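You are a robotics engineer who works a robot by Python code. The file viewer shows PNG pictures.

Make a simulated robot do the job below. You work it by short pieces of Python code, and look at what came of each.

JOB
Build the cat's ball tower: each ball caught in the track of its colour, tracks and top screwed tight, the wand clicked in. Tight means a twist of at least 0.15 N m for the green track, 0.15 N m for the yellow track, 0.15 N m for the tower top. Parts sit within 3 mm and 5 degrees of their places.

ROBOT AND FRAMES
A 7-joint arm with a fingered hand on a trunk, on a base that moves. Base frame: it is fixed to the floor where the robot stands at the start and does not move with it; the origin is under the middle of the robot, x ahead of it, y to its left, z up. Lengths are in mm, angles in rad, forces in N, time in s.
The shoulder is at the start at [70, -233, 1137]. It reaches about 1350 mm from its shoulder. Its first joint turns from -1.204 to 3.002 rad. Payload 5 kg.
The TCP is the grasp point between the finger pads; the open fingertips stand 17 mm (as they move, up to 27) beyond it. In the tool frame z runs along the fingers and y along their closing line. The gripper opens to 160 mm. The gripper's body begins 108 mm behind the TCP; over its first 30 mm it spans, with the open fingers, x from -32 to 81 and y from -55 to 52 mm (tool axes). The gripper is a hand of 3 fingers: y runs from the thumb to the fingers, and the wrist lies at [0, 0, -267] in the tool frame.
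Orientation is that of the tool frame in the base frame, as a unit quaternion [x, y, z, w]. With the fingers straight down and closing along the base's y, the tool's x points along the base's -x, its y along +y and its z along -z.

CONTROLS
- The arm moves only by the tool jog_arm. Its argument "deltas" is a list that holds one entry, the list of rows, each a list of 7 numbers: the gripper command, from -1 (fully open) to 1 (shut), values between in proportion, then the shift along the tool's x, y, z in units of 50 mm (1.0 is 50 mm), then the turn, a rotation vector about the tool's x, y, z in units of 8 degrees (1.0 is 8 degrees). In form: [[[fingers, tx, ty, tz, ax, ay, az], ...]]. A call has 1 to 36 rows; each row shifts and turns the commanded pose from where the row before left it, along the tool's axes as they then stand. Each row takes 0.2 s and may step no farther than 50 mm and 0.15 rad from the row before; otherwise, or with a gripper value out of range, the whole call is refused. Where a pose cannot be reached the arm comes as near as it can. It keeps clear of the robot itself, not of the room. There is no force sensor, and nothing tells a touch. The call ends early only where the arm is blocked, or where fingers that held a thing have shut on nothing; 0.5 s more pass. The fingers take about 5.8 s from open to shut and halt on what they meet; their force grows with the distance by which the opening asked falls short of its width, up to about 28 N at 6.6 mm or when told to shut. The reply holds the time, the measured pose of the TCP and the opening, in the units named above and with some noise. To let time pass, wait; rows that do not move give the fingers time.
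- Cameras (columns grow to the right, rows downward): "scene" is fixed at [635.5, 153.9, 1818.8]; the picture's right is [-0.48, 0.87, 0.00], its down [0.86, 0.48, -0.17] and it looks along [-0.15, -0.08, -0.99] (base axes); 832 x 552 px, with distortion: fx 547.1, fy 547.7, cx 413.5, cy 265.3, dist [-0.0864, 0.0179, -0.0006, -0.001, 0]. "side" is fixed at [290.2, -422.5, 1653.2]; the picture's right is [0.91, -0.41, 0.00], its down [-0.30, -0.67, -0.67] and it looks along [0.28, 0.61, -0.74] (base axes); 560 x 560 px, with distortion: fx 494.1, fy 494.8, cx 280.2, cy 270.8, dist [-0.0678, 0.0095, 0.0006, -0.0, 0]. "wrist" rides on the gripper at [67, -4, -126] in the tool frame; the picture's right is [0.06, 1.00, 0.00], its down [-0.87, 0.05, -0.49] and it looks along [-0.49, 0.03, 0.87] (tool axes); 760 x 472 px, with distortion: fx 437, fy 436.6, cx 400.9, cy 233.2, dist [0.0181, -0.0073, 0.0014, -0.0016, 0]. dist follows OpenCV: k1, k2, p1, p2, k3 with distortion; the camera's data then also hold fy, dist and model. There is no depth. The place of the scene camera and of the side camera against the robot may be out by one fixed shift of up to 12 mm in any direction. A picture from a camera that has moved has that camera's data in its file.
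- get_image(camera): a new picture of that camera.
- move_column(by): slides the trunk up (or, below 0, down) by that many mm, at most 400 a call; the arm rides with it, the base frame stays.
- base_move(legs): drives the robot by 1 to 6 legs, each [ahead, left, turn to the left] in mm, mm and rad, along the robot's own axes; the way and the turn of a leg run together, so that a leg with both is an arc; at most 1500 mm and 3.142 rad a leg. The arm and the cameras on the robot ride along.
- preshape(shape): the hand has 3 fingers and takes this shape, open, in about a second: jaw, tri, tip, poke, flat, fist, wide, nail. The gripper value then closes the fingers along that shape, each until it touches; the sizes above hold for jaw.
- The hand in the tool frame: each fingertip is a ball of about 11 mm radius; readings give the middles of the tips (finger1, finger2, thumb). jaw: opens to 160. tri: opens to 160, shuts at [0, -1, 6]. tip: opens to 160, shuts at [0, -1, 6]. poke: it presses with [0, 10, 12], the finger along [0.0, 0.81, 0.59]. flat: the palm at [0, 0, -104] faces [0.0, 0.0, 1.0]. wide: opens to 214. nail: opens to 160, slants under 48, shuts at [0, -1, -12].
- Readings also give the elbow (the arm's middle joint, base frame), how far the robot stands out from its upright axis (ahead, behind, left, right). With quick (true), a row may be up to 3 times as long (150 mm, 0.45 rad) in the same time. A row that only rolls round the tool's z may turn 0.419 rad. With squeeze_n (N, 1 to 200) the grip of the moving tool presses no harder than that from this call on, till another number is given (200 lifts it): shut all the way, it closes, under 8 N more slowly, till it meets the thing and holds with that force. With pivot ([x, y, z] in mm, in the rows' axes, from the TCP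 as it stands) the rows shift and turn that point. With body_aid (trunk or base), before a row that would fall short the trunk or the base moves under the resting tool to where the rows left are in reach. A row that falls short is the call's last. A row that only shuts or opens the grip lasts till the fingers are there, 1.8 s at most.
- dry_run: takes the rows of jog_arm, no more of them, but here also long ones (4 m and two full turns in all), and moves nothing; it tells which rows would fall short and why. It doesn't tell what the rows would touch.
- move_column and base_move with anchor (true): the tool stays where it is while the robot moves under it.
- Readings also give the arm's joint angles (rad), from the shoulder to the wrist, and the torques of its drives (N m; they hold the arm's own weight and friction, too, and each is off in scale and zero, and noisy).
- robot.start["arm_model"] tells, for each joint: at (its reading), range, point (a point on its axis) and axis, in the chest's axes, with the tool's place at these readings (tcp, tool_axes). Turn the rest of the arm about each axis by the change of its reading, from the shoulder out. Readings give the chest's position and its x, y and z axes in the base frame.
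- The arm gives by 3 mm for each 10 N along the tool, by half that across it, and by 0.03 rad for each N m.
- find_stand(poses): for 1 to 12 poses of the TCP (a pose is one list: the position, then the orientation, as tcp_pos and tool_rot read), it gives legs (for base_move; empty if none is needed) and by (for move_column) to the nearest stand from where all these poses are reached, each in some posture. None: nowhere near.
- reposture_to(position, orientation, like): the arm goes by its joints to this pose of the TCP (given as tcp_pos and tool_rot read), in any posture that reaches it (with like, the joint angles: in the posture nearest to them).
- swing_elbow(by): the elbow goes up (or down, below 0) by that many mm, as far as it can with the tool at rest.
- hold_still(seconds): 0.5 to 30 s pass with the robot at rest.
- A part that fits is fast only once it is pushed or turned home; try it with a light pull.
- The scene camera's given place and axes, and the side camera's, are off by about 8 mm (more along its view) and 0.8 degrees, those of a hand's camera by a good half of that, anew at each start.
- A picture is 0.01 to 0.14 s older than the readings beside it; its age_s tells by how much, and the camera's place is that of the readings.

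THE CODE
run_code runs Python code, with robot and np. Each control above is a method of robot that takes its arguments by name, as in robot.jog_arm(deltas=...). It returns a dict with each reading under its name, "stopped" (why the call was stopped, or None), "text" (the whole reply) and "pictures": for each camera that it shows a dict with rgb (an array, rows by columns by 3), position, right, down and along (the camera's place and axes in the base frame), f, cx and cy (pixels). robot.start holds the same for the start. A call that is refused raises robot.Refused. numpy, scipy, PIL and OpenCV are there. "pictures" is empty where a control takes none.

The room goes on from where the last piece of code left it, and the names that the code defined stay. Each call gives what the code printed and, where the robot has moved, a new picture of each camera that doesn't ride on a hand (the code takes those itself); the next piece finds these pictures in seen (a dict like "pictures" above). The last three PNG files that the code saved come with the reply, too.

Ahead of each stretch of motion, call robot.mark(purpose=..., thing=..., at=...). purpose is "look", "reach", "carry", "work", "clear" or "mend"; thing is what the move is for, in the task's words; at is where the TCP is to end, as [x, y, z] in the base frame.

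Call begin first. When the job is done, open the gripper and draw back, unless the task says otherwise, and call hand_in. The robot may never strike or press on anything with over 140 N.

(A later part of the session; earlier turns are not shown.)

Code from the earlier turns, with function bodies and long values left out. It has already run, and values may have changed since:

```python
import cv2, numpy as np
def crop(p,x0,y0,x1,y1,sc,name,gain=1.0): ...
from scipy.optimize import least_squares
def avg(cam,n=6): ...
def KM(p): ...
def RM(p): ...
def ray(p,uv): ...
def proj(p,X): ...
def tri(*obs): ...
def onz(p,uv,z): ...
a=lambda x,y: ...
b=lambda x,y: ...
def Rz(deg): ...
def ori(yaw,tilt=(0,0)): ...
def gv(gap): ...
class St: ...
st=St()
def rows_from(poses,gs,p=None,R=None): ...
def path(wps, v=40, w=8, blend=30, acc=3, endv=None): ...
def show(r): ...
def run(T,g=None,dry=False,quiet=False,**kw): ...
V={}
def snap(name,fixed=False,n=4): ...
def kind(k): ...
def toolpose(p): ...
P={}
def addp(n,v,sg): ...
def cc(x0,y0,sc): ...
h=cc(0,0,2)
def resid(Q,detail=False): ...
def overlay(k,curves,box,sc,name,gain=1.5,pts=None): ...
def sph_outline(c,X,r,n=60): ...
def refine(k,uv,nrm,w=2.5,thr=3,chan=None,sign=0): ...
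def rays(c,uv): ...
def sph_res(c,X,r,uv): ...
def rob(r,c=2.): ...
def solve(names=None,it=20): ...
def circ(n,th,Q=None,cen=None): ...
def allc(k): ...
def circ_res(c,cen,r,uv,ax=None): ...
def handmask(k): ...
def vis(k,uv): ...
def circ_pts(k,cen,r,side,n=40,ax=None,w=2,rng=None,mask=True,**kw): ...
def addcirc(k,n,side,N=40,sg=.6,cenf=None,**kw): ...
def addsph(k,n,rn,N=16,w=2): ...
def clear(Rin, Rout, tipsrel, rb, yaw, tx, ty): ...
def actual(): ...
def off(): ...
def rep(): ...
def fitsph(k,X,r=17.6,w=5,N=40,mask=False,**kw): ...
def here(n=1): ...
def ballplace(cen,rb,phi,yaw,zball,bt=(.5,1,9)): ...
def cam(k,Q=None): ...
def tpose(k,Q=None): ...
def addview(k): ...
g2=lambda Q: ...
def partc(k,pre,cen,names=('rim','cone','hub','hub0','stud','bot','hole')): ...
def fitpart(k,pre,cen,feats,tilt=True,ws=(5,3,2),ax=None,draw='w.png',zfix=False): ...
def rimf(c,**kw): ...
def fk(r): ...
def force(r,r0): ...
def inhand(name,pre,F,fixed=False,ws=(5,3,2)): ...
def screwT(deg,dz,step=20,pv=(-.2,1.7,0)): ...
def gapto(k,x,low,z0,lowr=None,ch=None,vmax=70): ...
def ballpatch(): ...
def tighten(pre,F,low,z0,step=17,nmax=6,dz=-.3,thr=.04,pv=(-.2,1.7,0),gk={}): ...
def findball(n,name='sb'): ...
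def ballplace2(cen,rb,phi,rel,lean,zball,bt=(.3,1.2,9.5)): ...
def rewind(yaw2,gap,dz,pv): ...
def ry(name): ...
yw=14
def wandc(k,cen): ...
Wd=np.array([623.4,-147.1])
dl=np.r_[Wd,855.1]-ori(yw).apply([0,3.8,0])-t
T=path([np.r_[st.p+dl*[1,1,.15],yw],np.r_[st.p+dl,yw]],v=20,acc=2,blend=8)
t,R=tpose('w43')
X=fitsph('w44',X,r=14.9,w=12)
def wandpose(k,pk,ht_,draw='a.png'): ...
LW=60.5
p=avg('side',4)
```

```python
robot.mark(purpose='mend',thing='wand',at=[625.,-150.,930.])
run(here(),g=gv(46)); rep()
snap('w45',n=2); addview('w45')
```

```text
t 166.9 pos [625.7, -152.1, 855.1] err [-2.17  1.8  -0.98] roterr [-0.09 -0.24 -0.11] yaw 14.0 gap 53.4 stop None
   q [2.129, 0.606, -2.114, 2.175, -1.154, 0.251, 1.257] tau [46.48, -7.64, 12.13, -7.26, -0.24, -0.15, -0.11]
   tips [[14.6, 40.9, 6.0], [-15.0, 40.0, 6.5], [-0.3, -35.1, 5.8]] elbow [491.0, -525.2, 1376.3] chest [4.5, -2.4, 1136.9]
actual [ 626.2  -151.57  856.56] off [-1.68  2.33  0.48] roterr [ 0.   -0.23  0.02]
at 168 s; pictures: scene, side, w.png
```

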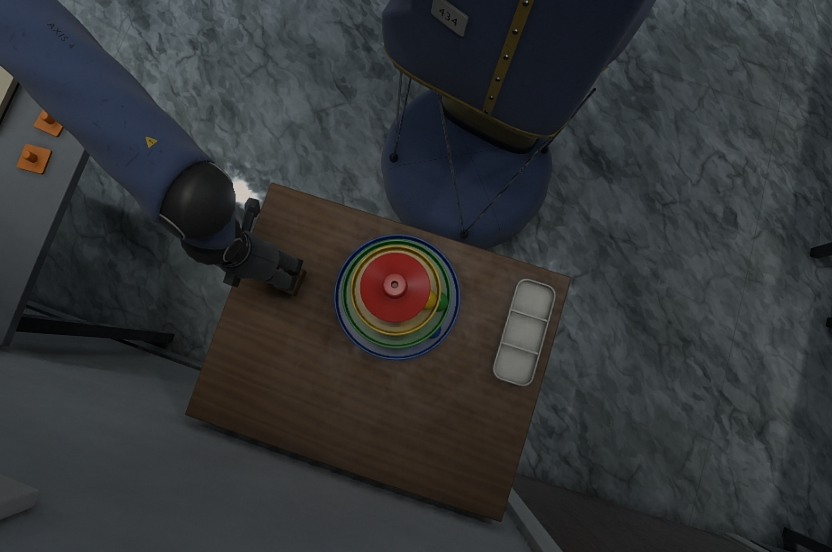

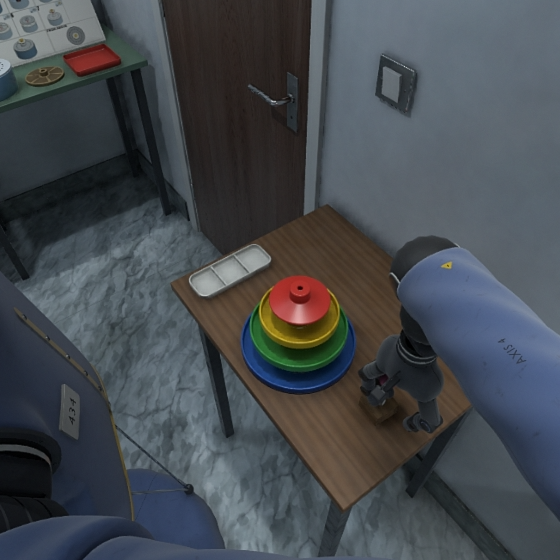

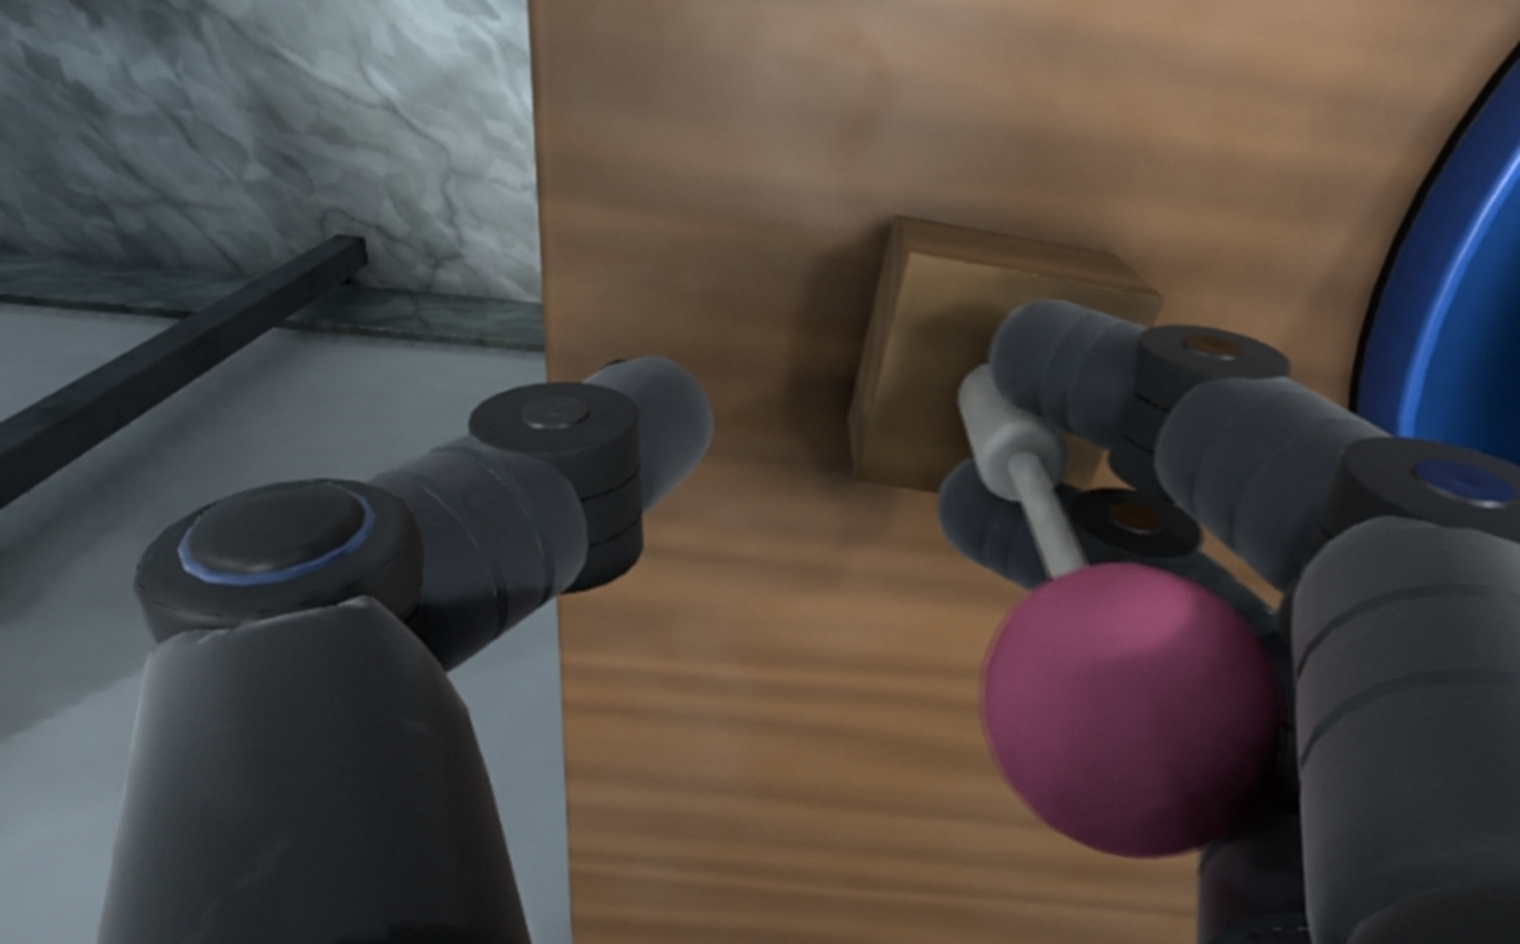

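```python
snap('w46',True); addview('w46')
crop(V['w46'],410,90,660,440,4,'a.png',2)
crop(V['w46_side'],345,340,450,445,10,'b.png',1.8)
X,H,ax=wandpose('w46',(567,354,72),h(1021,459))
def blk(k,pts,z=828.6):
    Q=np.array([onz(cam(k),h(*u),z) for u in pts]); d=np.diff(Q,axis=0); print(k,Q[:,:2],np.degrees(np.arctan2(d[:,1],d[:,0])),np.linalg.norm(d,axis=1))
blk('w43',[(791,519),(699,317),(947,222),(1015,447)]); blk('w46',[(860,480),(909,251),(1162,295)])
```

```text
w46 pink in tool [  4.81  26.71 -65.07] handle top [ 1.53 29.98 -4.75] axis tool [ 0.05 -0.05 -1.  ] axis world [-0.04 -0.07  1.  ] tilt 4.5 handle bottom world [ 618.53 -121.09  829.1 ] 34
w43 [[ 660.11 -151.15]
 [ 620.89 -181.56]
 [ 589.72 -142.62]
 [ 629.01 -111.59]] [-142.21  128.67   38.3 ] [49.63 49.88 50.06]
w46 [[ 646.29 -139.94]
 [ 596.91 -147.39]
 [ 590.59  -98.42]] [-171.42   97.36] [49.94 49.38]
at 168 s; pictures: w.png, a.png, b.png
```

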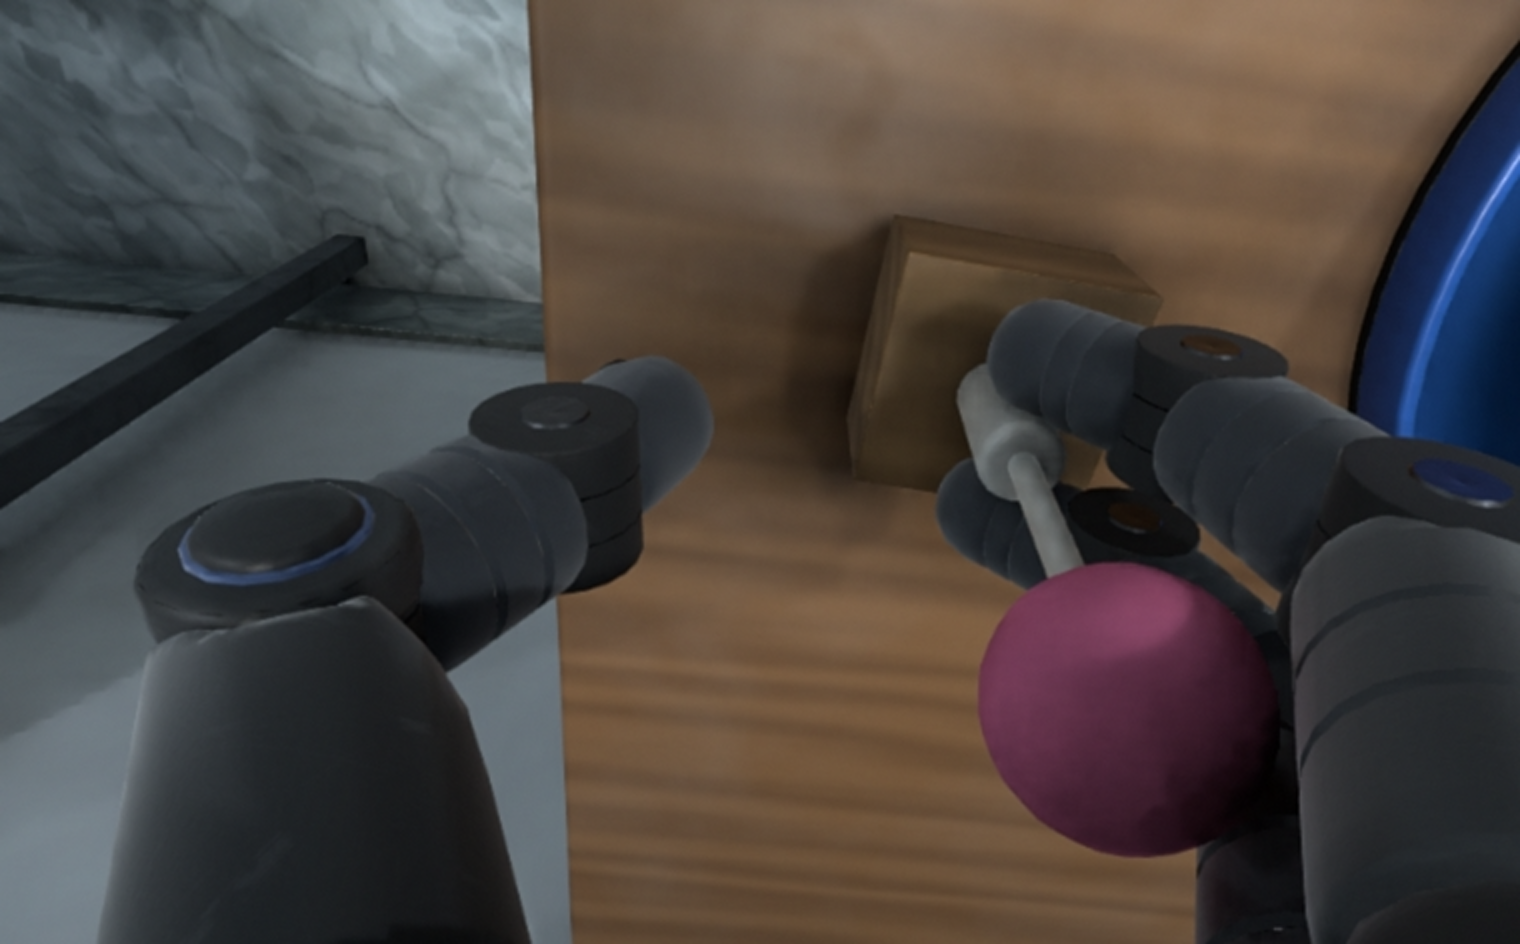

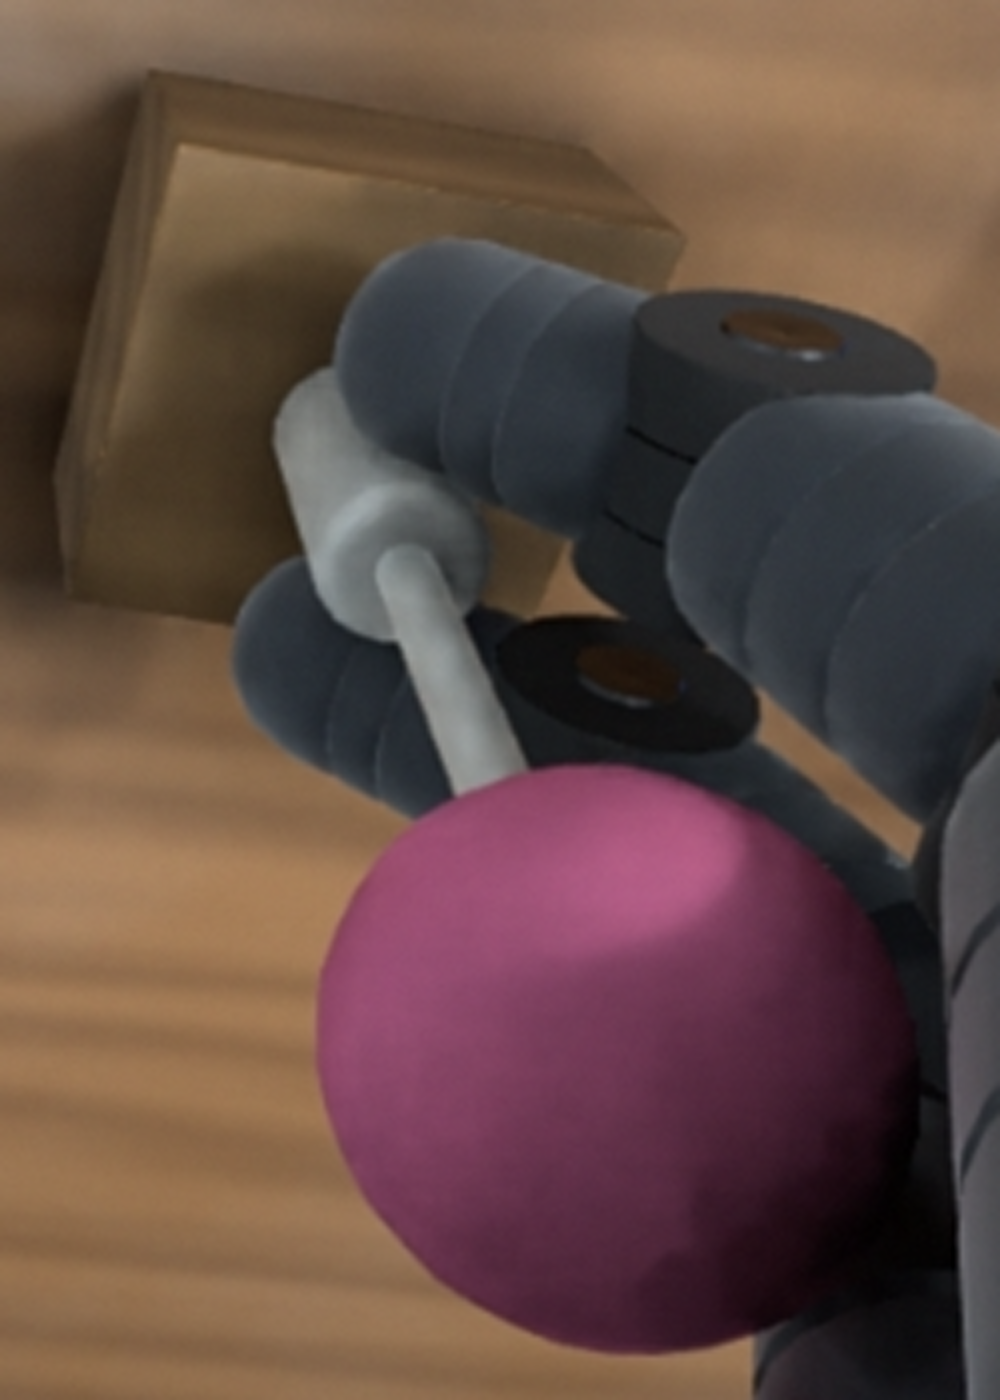

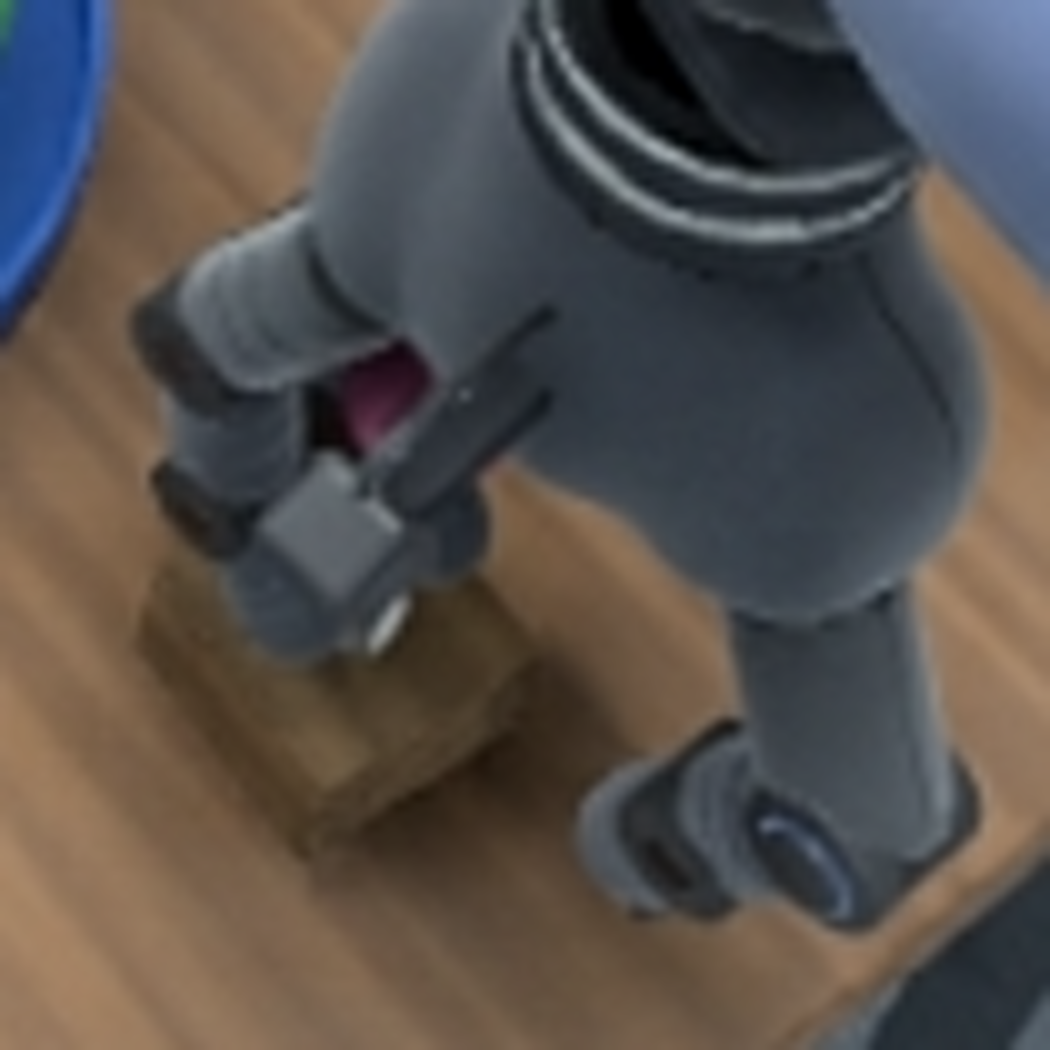

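```python
t,R=tpose('w46'); Wd=np.array([618.5,-119.6]); dl=np.r_[Wd,929.]-ori(yw).apply([0,1.8,0])-t; print(dl)
robot.mark(purpose='mend',thing='wand',at=list(map(float,t+dl)))
T=path([np.r_[st.p+dl*[1,1,.12],yw],np.r_[st.p+dl,yw]],v=16,acc=2,blend=14)
run(T,g=gv(54)); rep()
snap('w47',n=2); addview('w47'); c=cam('w47')
u=proj(c,[np.r_[Wd,921],np.r_[Wd,860.5]]); print(u)
X,H,ax=wandpose('w47',(u[0,0],u[0,1],44),u[1])
crop(V['w47'],370,90,490,270,6,'a.png',2)
```

```text
[-6.99 30.54 73.23]
t 170.0 pos [617.6, -121.2, 929.0] err [-3.28  2.17 -0.31] roterr [-0.09 -0.24 -0.11] yaw 14.0 gap 53.6 stop None
   q [2.208, 0.571, -2.032, 2.168, -1.199, 0.375, 1.304] tau [46.47, -7.62, 12.34, -9.73, -0.32, -0.12, -0.08]
   tips [[14.8, 36.7, 7.3], [-14.6, 36.2, 5.9], [0.0, -39.3, 5.3]] elbow [474.8, -508.9, 1416.6] chest [4.5, -2.2, 1136.8]
actual [ 618.71 -121.12  929.06] off [-2.17  2.25 -0.25] roterr [-0.13 -0.19 -0.02]
[[424.   213.74]
 [418.6  157.26]]
Traceback (most recent call last):
  File "code62", line 6, in wandpose
    X=least_squares(lambda x:sph_res(c,x,14.9,e),X,loss='cauchy',f_scale=.7).x
      ~~~~~~~~~~~~~^^^^^^^^^^^^^^^^^^^^^^^^^^^^^^^^^^^^^^^^^^^^^^^^^^^^^^^^^
  File "code62", line 6, in <lambda>
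    X=least_squares(lambda x:sph_res(c,x,14.9,e),X,loss='cauchy',f_scale=.7).x
                             ~~~~~~~^^^^^^^^^^^^
  File "code9", line 21, in sph_res
    d=X-c['position']; L=np.linalg.norm(d); return (np.arccos(np.clip(rays(c,uv)@d/L,-1,1))-np.arcsin(r/L))*c['f']
                                                                      ~~~~^^^^^^
  File "code9", line 18, in rays
    n=cv2.undistortPoints(np.array(uv,float).reshape(-1,1,2),KM(c),np.array(c['dist'],float))[:,0]
      ~~~~~~~~~~~~~~~~~~~^^^^^^^^^^^^^^^^^^^^^^^^^^^^^^^^^^^^^^^^^^^^^^^^^^^^^^^^^^^^^^^^^^^^
cv2.error: OpenCV(4.12.0) /io/opencv/modules/calib3d/src/undistort.dispatch.cpp:347: error: (-215:Assertion failed) CV_IS_MAT(_src) && CV_IS_MAT(_dst) && (_src->rows == 1 || _src->cols == 1) && (_dst->rows == 1 || _dst->cols == 1) && _src->cols + _src->rows - 1 == _dst->rows + _dst->cols - 1 && (CV_MAT_TYPE(_src->type) == CV_32FC2 || CV_MAT_TYPE(_src->type) == CV_64FC2) && (CV_MAT_TYPE(_dst->type) == CV_32FC2 || CV_MAT_TYPE(_dst->type) == CV_64FC2) in function 'cvUndistortPointsInternal'
at 171 s; pictures: scene, side, w.png
```

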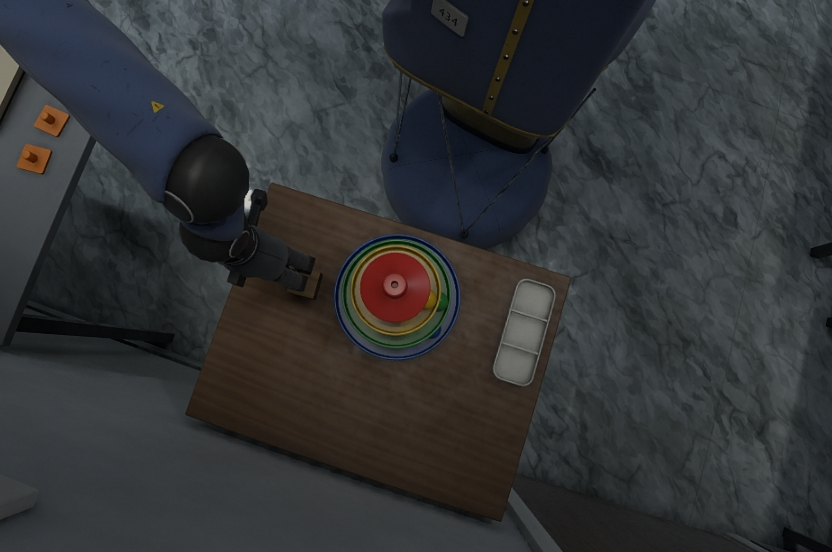

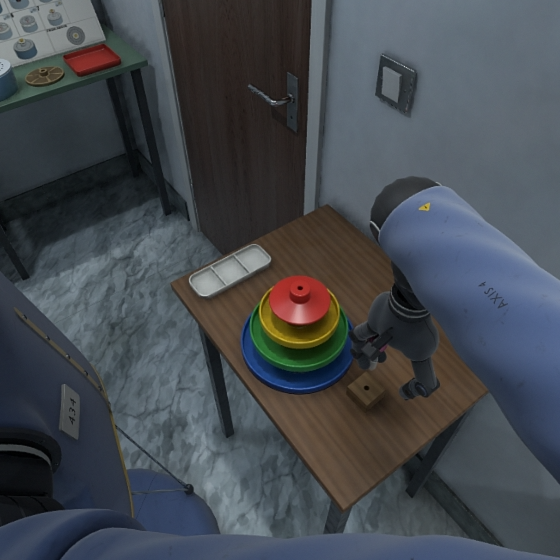

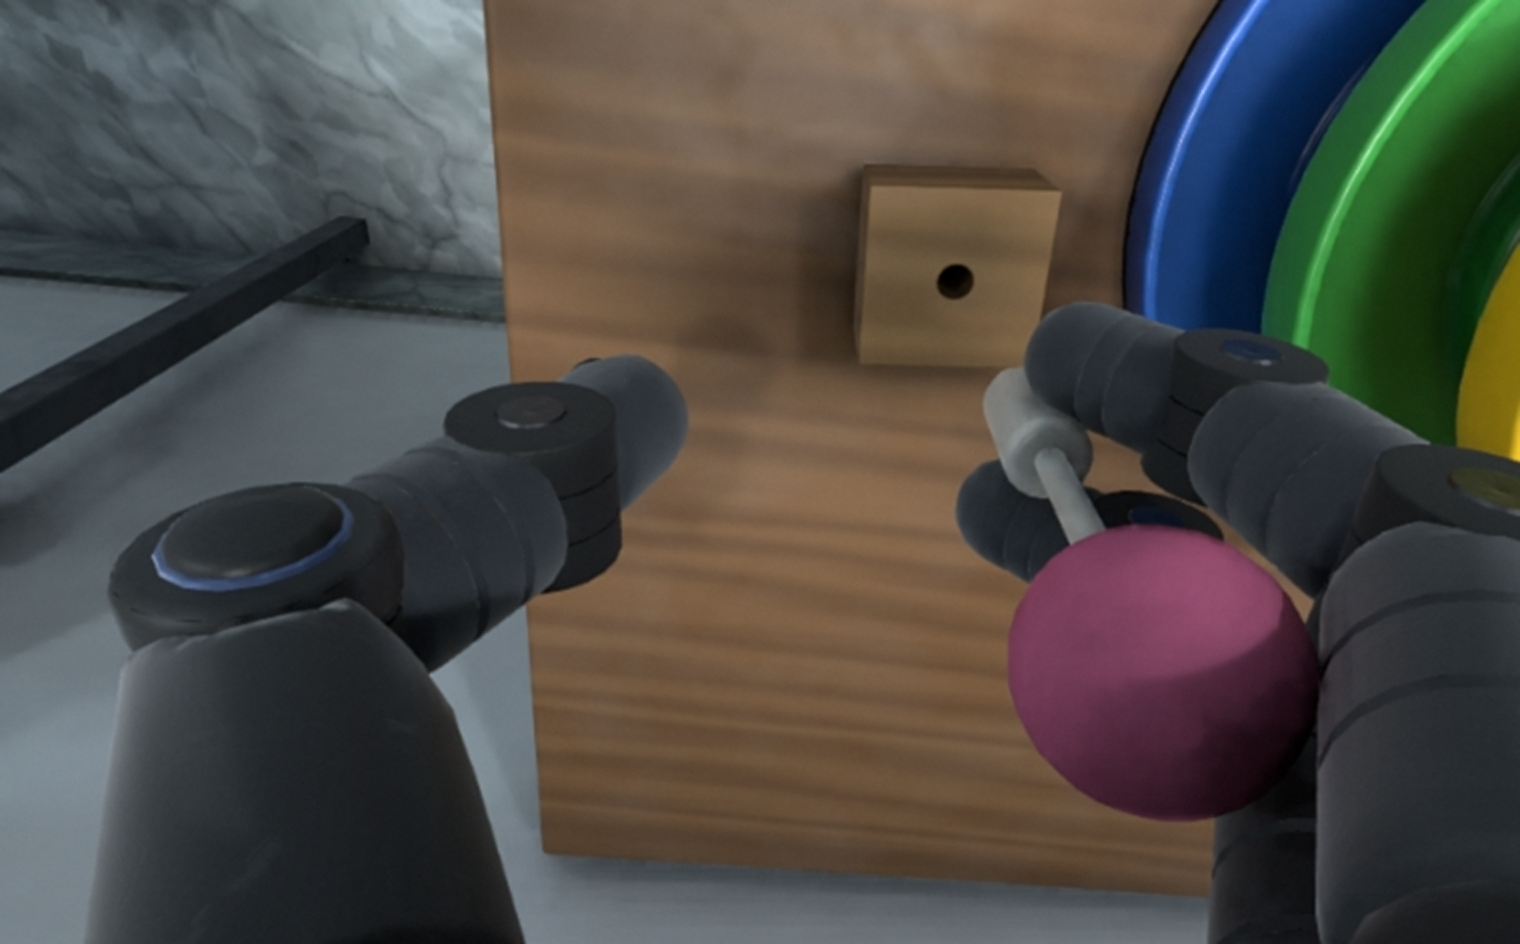

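```python
snap('w48',True,n=6); addview('w48')
crop(V['w48'],460,130,680,430,5,'a.png',2)
crop(V['w48_side'],335,315,415,420,12,'b.png',1.8)
for k in('w47','w48'): X,H,ax=wandpose(k,(581,336,76),h(1048,455))
blk('w48',[(861,364),(870,185),(1060,190)]); print(onz(cam('w48'),h(955,281),828.6))
print(np.abs(V['w48']['rgb']-V['w47']['rgb'])[130:430,460:680].mean())
```

```text
w47 pink in tool [  9.4   29.3  -64.26] handle top [ 2.36 34.51 -4.4 ] axis tool [ 0.12 -0.09 -0.99] axis world [-0.1  -0.11  0.99] tilt 8.3 handle bottom world [610.56 -84.84 902.15] 36
w48 pink in tool [  9.42  29.3  -64.3 ] handle top [ 2.38 34.49 -4.44] axis tool [ 0.12 -0.09 -0.99] axis world [-0.1  -0.11  0.99] tilt 8.3 handle bottom world [610.54 -84.87 902.19] 34
w48 [[ 641.03 -103.95]
 [ 592.84 -118.14]
 [ 579.37  -70.38]] [-163.6   105.75] [50.23 49.62]
[610.11 -87.32 828.6 ]
2.4637399
at 171 s; pictures: w.png, a.png, b.png
```

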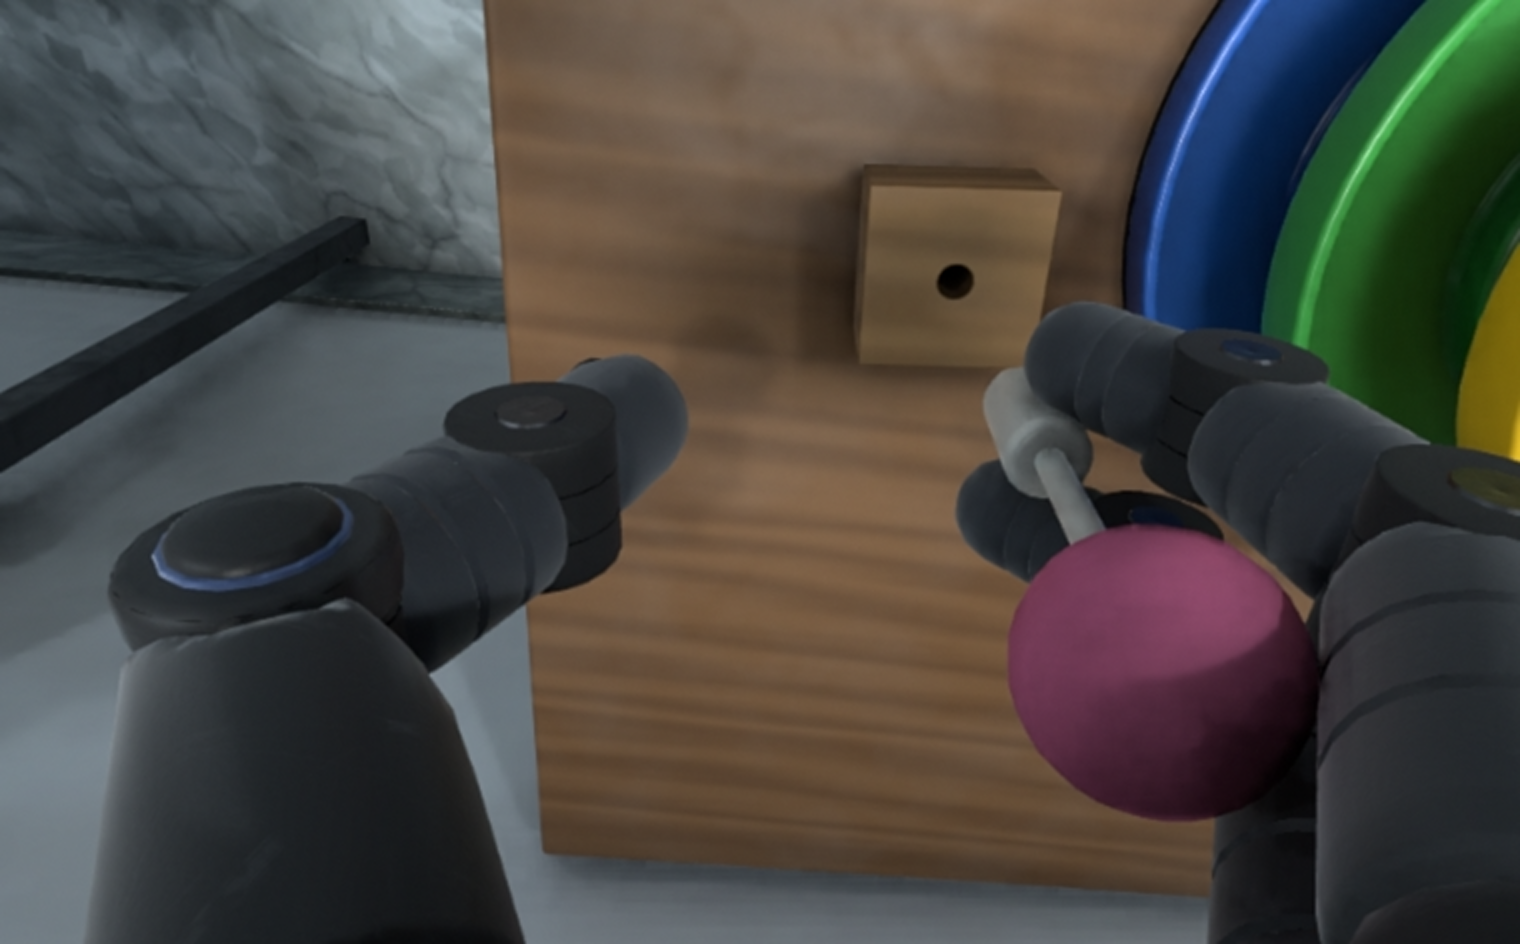

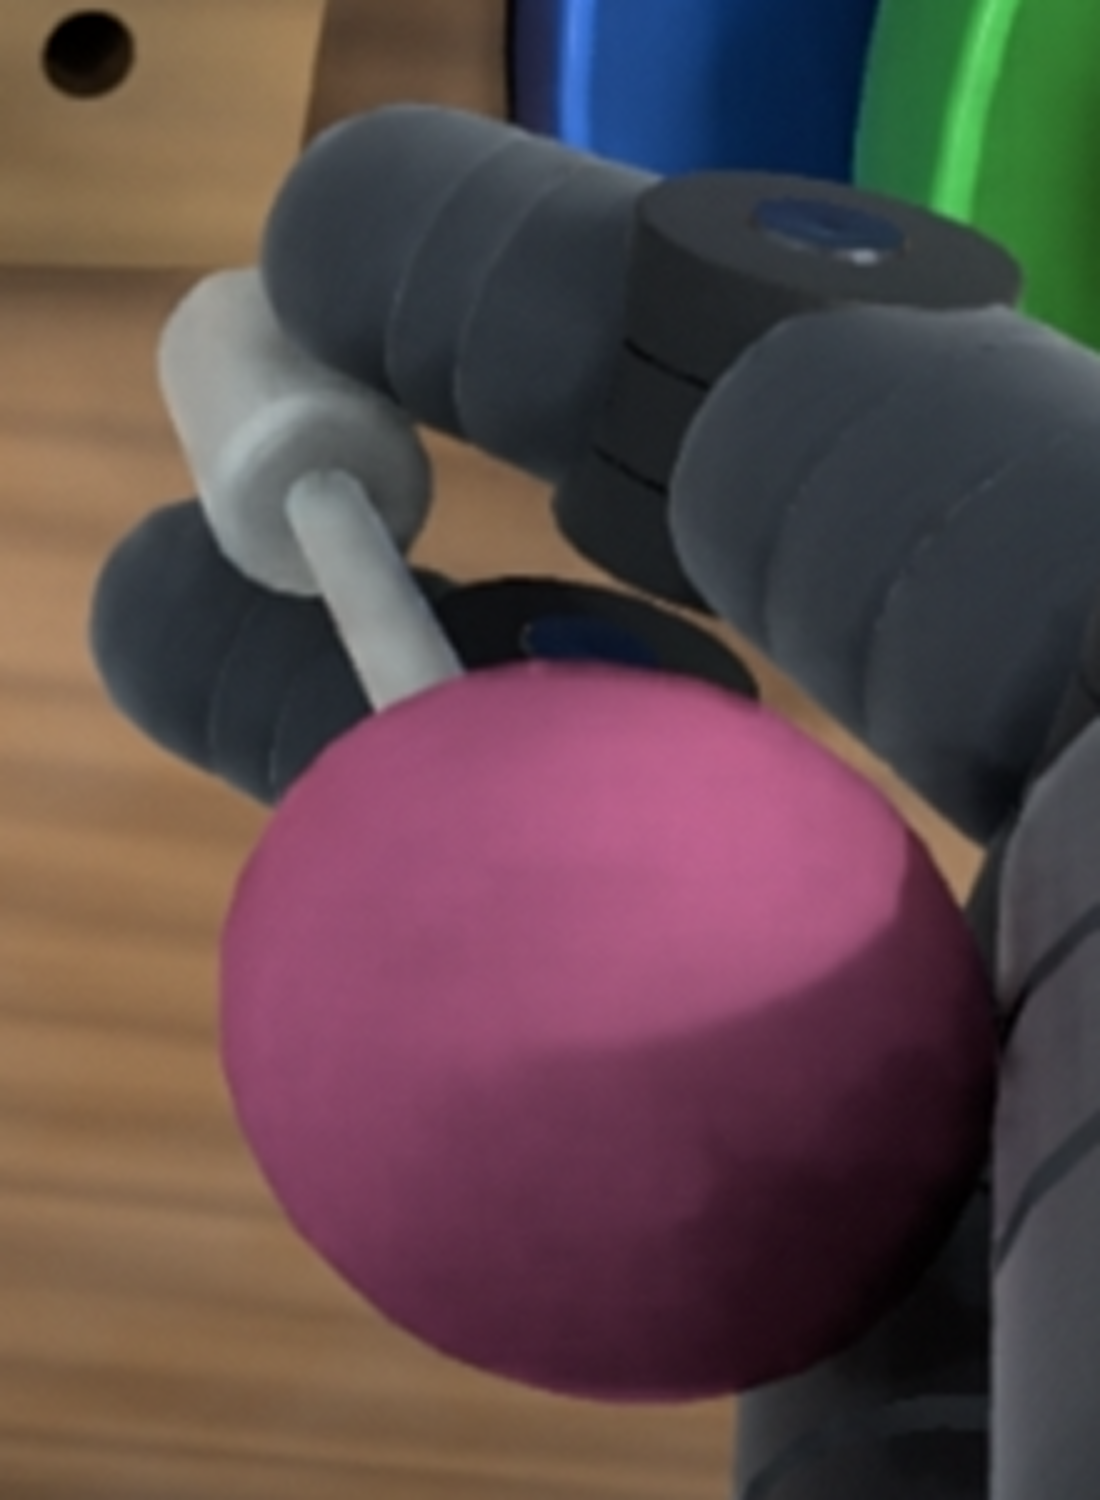

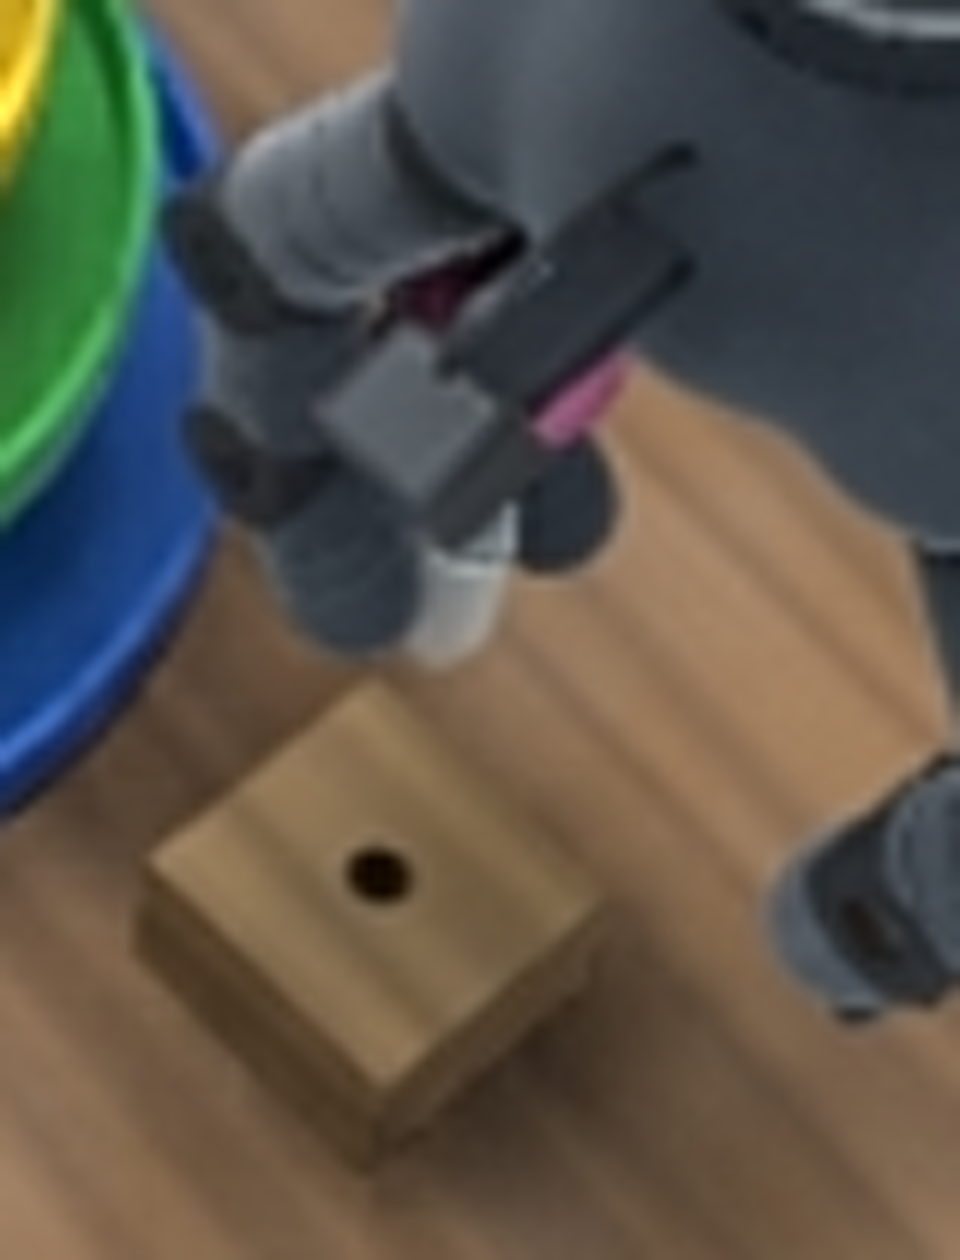

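```python
def ring(C,ax,r,n=36):
    u=np.cross(ax,[1,0,0.]); u/=np.linalg.norm(u); v=np.cross(ax,u); th=np.linspace(0,2*np.pi,n,endpoint=False); return C+r*(np.outer(np.cos(th),u)+np.outer(np.sin(th),v))
def drawwand(k,X,ax,box,name,sc=8,extra=[]):
    c=cam(k); overlay(k,[sph_outline(c,X,14.9,90)]+[proj(c,ring(X-ax*L,ax,r)) for L,r in((60.5,7.4),(92,7.4),(60.5,2.5),(102,4))]+extra,box,sc,name,2)
X,H,ax=wandpose('w43',(458,368,71),h(874,459)); drawwand('w43',X,ax,(390,160,490,300),'b.png')
X,H,ax=wandpose('w48',(581,336,76),h(1048,457)); drawwand('w48',X,ax,(470,160,580,300),'a.png')
t,R=tpose('w48'); axt=R.T@ax; hbt=R.T@(X-92*ax-t); print(axt,hbt)
a0=ori(14).apply(axt); rv=np.cross(a0,[0,0,1.]); tl=np.degrees(rv/np.linalg.norm(rv)*np.arcsin(np.linalg.norm(rv)))[:2]+[.1,.25]; print(tl,ori(14,tl).apply(axt))
B=np.array([548.7,72.25]); o=np.array([-1.9,3.,-1.2])
tg=np.r_[B,974.8+26]-ori(14,tl).apply(hbt); print(tg)
T=path([np.r_[st.p[:2],1000,14,tl*.5],np.r_[(st.p[:2]+tg[:2])/2,1048,14,tl],np.r_[(tg-o)[:2],1048,14,tl],np.r_[tg-o,14,tl]],v=18,blend=25,acc=4)
r=run(T,dry=True)
```

```text
w43 pink in tool [  0.09   4.97 -65.53] handle top [ 0.28  5.14 -5.03] axis tool [-0. -0. -1.] axis world [-0. -0.  1.] tilt 0.1 handle bottom world [ 624.25 -146.9   829.41] 33
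w48 pink in tool [  9.42  29.3  -64.3 ] handle top [ 2.03 34.55 -4.49] axis tool [ 0.12 -0.09 -0.99] axis world [-0.1  -0.11  0.99] tilt 8.6 handle bottom world [611.04 -84.65 902.26] 34
[ 0.12 -0.09 -0.99] [-1.82 37.28 26.66]
[-6.44  5.86] [ 0. -0.  1.]
[ 558.84   38.81 1030.51]
19 every row is in reach
fingertips at the last pose, as now bent (base frame): [[533.0, 74.0, 1022.0], [564.0, 74.0, 1021.0], [567.0, 0.0, 1029.0]]
at 171 s; pictures: scene, side, b.png, a.png
```

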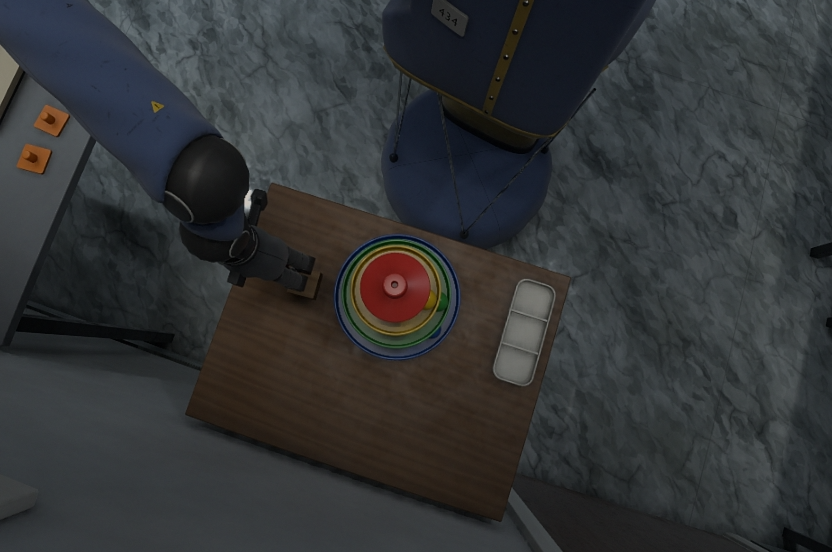

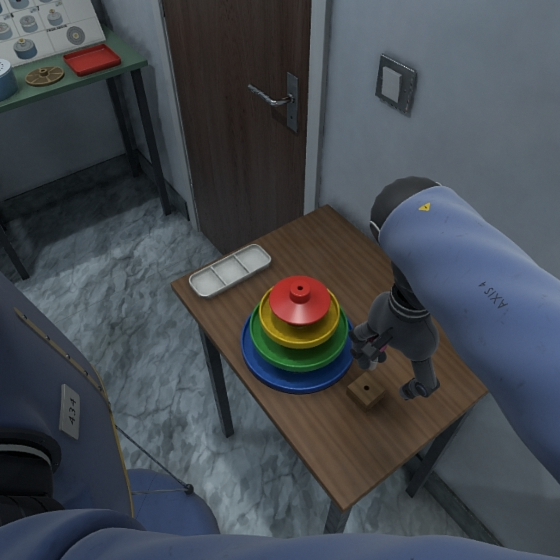

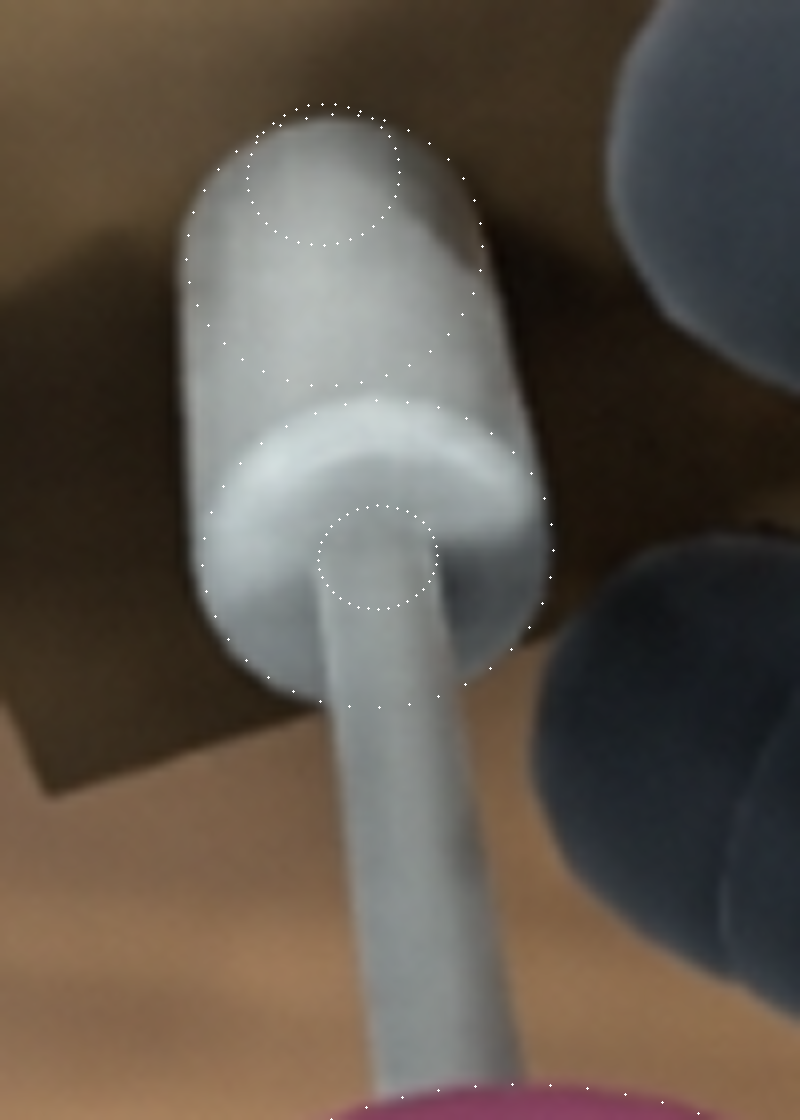

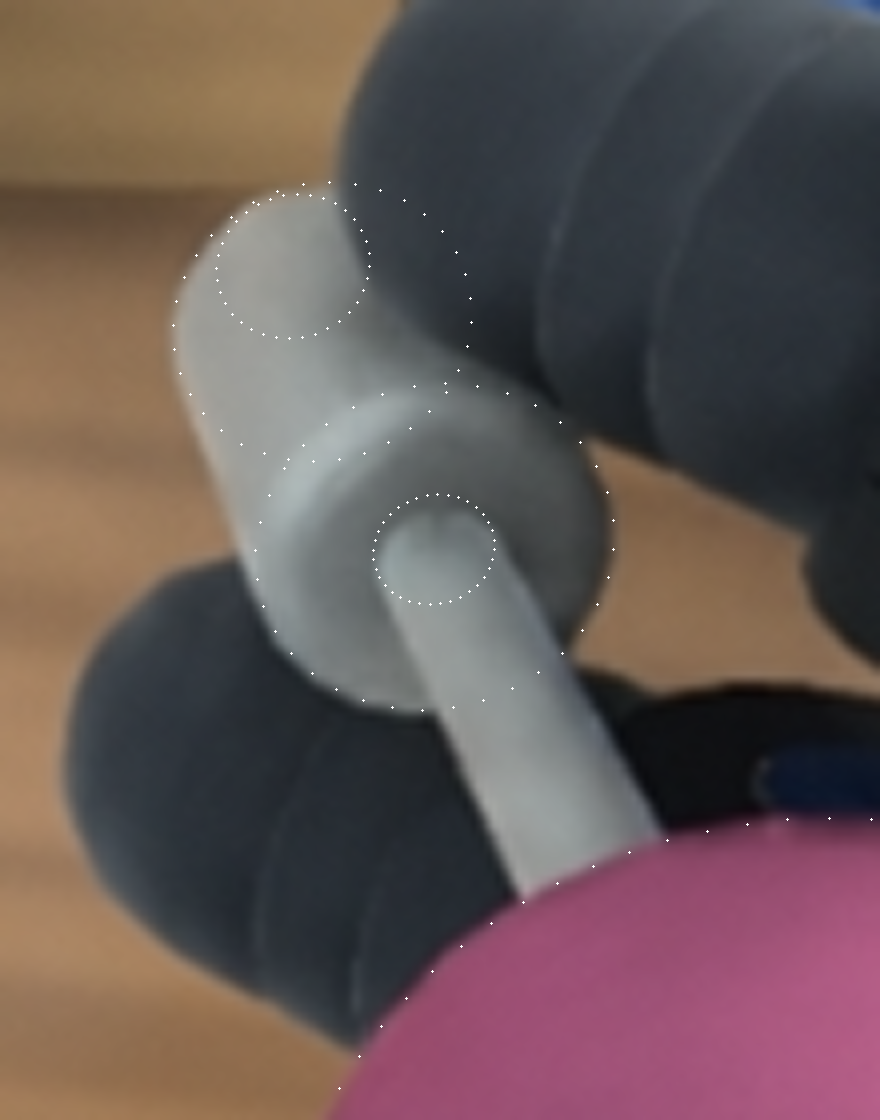

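```python
robot.mark(purpose='carry',thing='wand',at=[float(tg[0]),float(tg[1]),float(tg[2]-26)])
run(T,g=gv(54)); rep(); rfree=st.last
def wstate(k,fixed=True,u=None):
    snap(k,fixed,n=3); addview(k); t,R=tpose(k); c=cam(k)
    X,H,ax=wandpose(k,(581,336,76),h(1048,457) if u is None else u)
    x=fitpart(k,'R',np.r_[B,936.8],[('rim','all',120,dict(chan=(-.5,1,0),sign=1,thr=8))],tilt=False,ws=(5,3,2))
    drawwand(k,X,ax,(440,120,590,300),'a.png',7,extra=[proj(c,ring(x[:3]+[0,0,z],np.array([0,0,1.]),r,60)) for z,r in((38,5.8),(36.5,18.3))])
    print('handle bottom minus hole top',X-92*ax-x[:3]-[0,0,38]); return X,ax,x
X,ax,x=wstate('w49')
crop(V['w49_side'],255,220,355,330,10,'b.png',1.8)
```

```text
t 174.8 pos [559.6, 38.9, 1030.4] err [-1.14  3.09 -1.31] roterr [-0.03 -0.19 -0.05] yaw 14.0 gap 54.9 stop None
   q [2.375, 0.225, -1.957, 2.033, -1.155, 0.735, 1.506] tau [43.49, 6.01, 9.95, -13.78, -0.48, 0.01, -0.1]
   tips [[15.2, 34.3, 6.2], [-14.8, 41.3, 6.7], [0.0, -39.3, 5.3]] elbow [467.8, -324.4, 1523.9] chest [4.8, -2.5, 1136.8]
actual [ 559.73   38.87 1031.66] off [-1.01  3.06 -0.06] roterr [-0.04 -0.18  0.1 ]
w49 pink in tool [  9.16  28.97 -64.27] handle top [ 2.01 34.56 -4.45] axis tool [ 0.12 -0.09 -0.99] axis world [ 0.01 -0.01  1.  ] tilt 0.5 handle bottom world [ 549.42   72.39 1001.22] 33
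w49 R bottom [549.09  71.55 937.13] tilt deg [-0.  0.] in tool [-9.07 42.23 90.18] n [66] rms 0.47
handle bottom minus hole top [ 0.33  0.84 26.09]
at 176 s; pictures: scene, side, w.png, a.png, b.png
```

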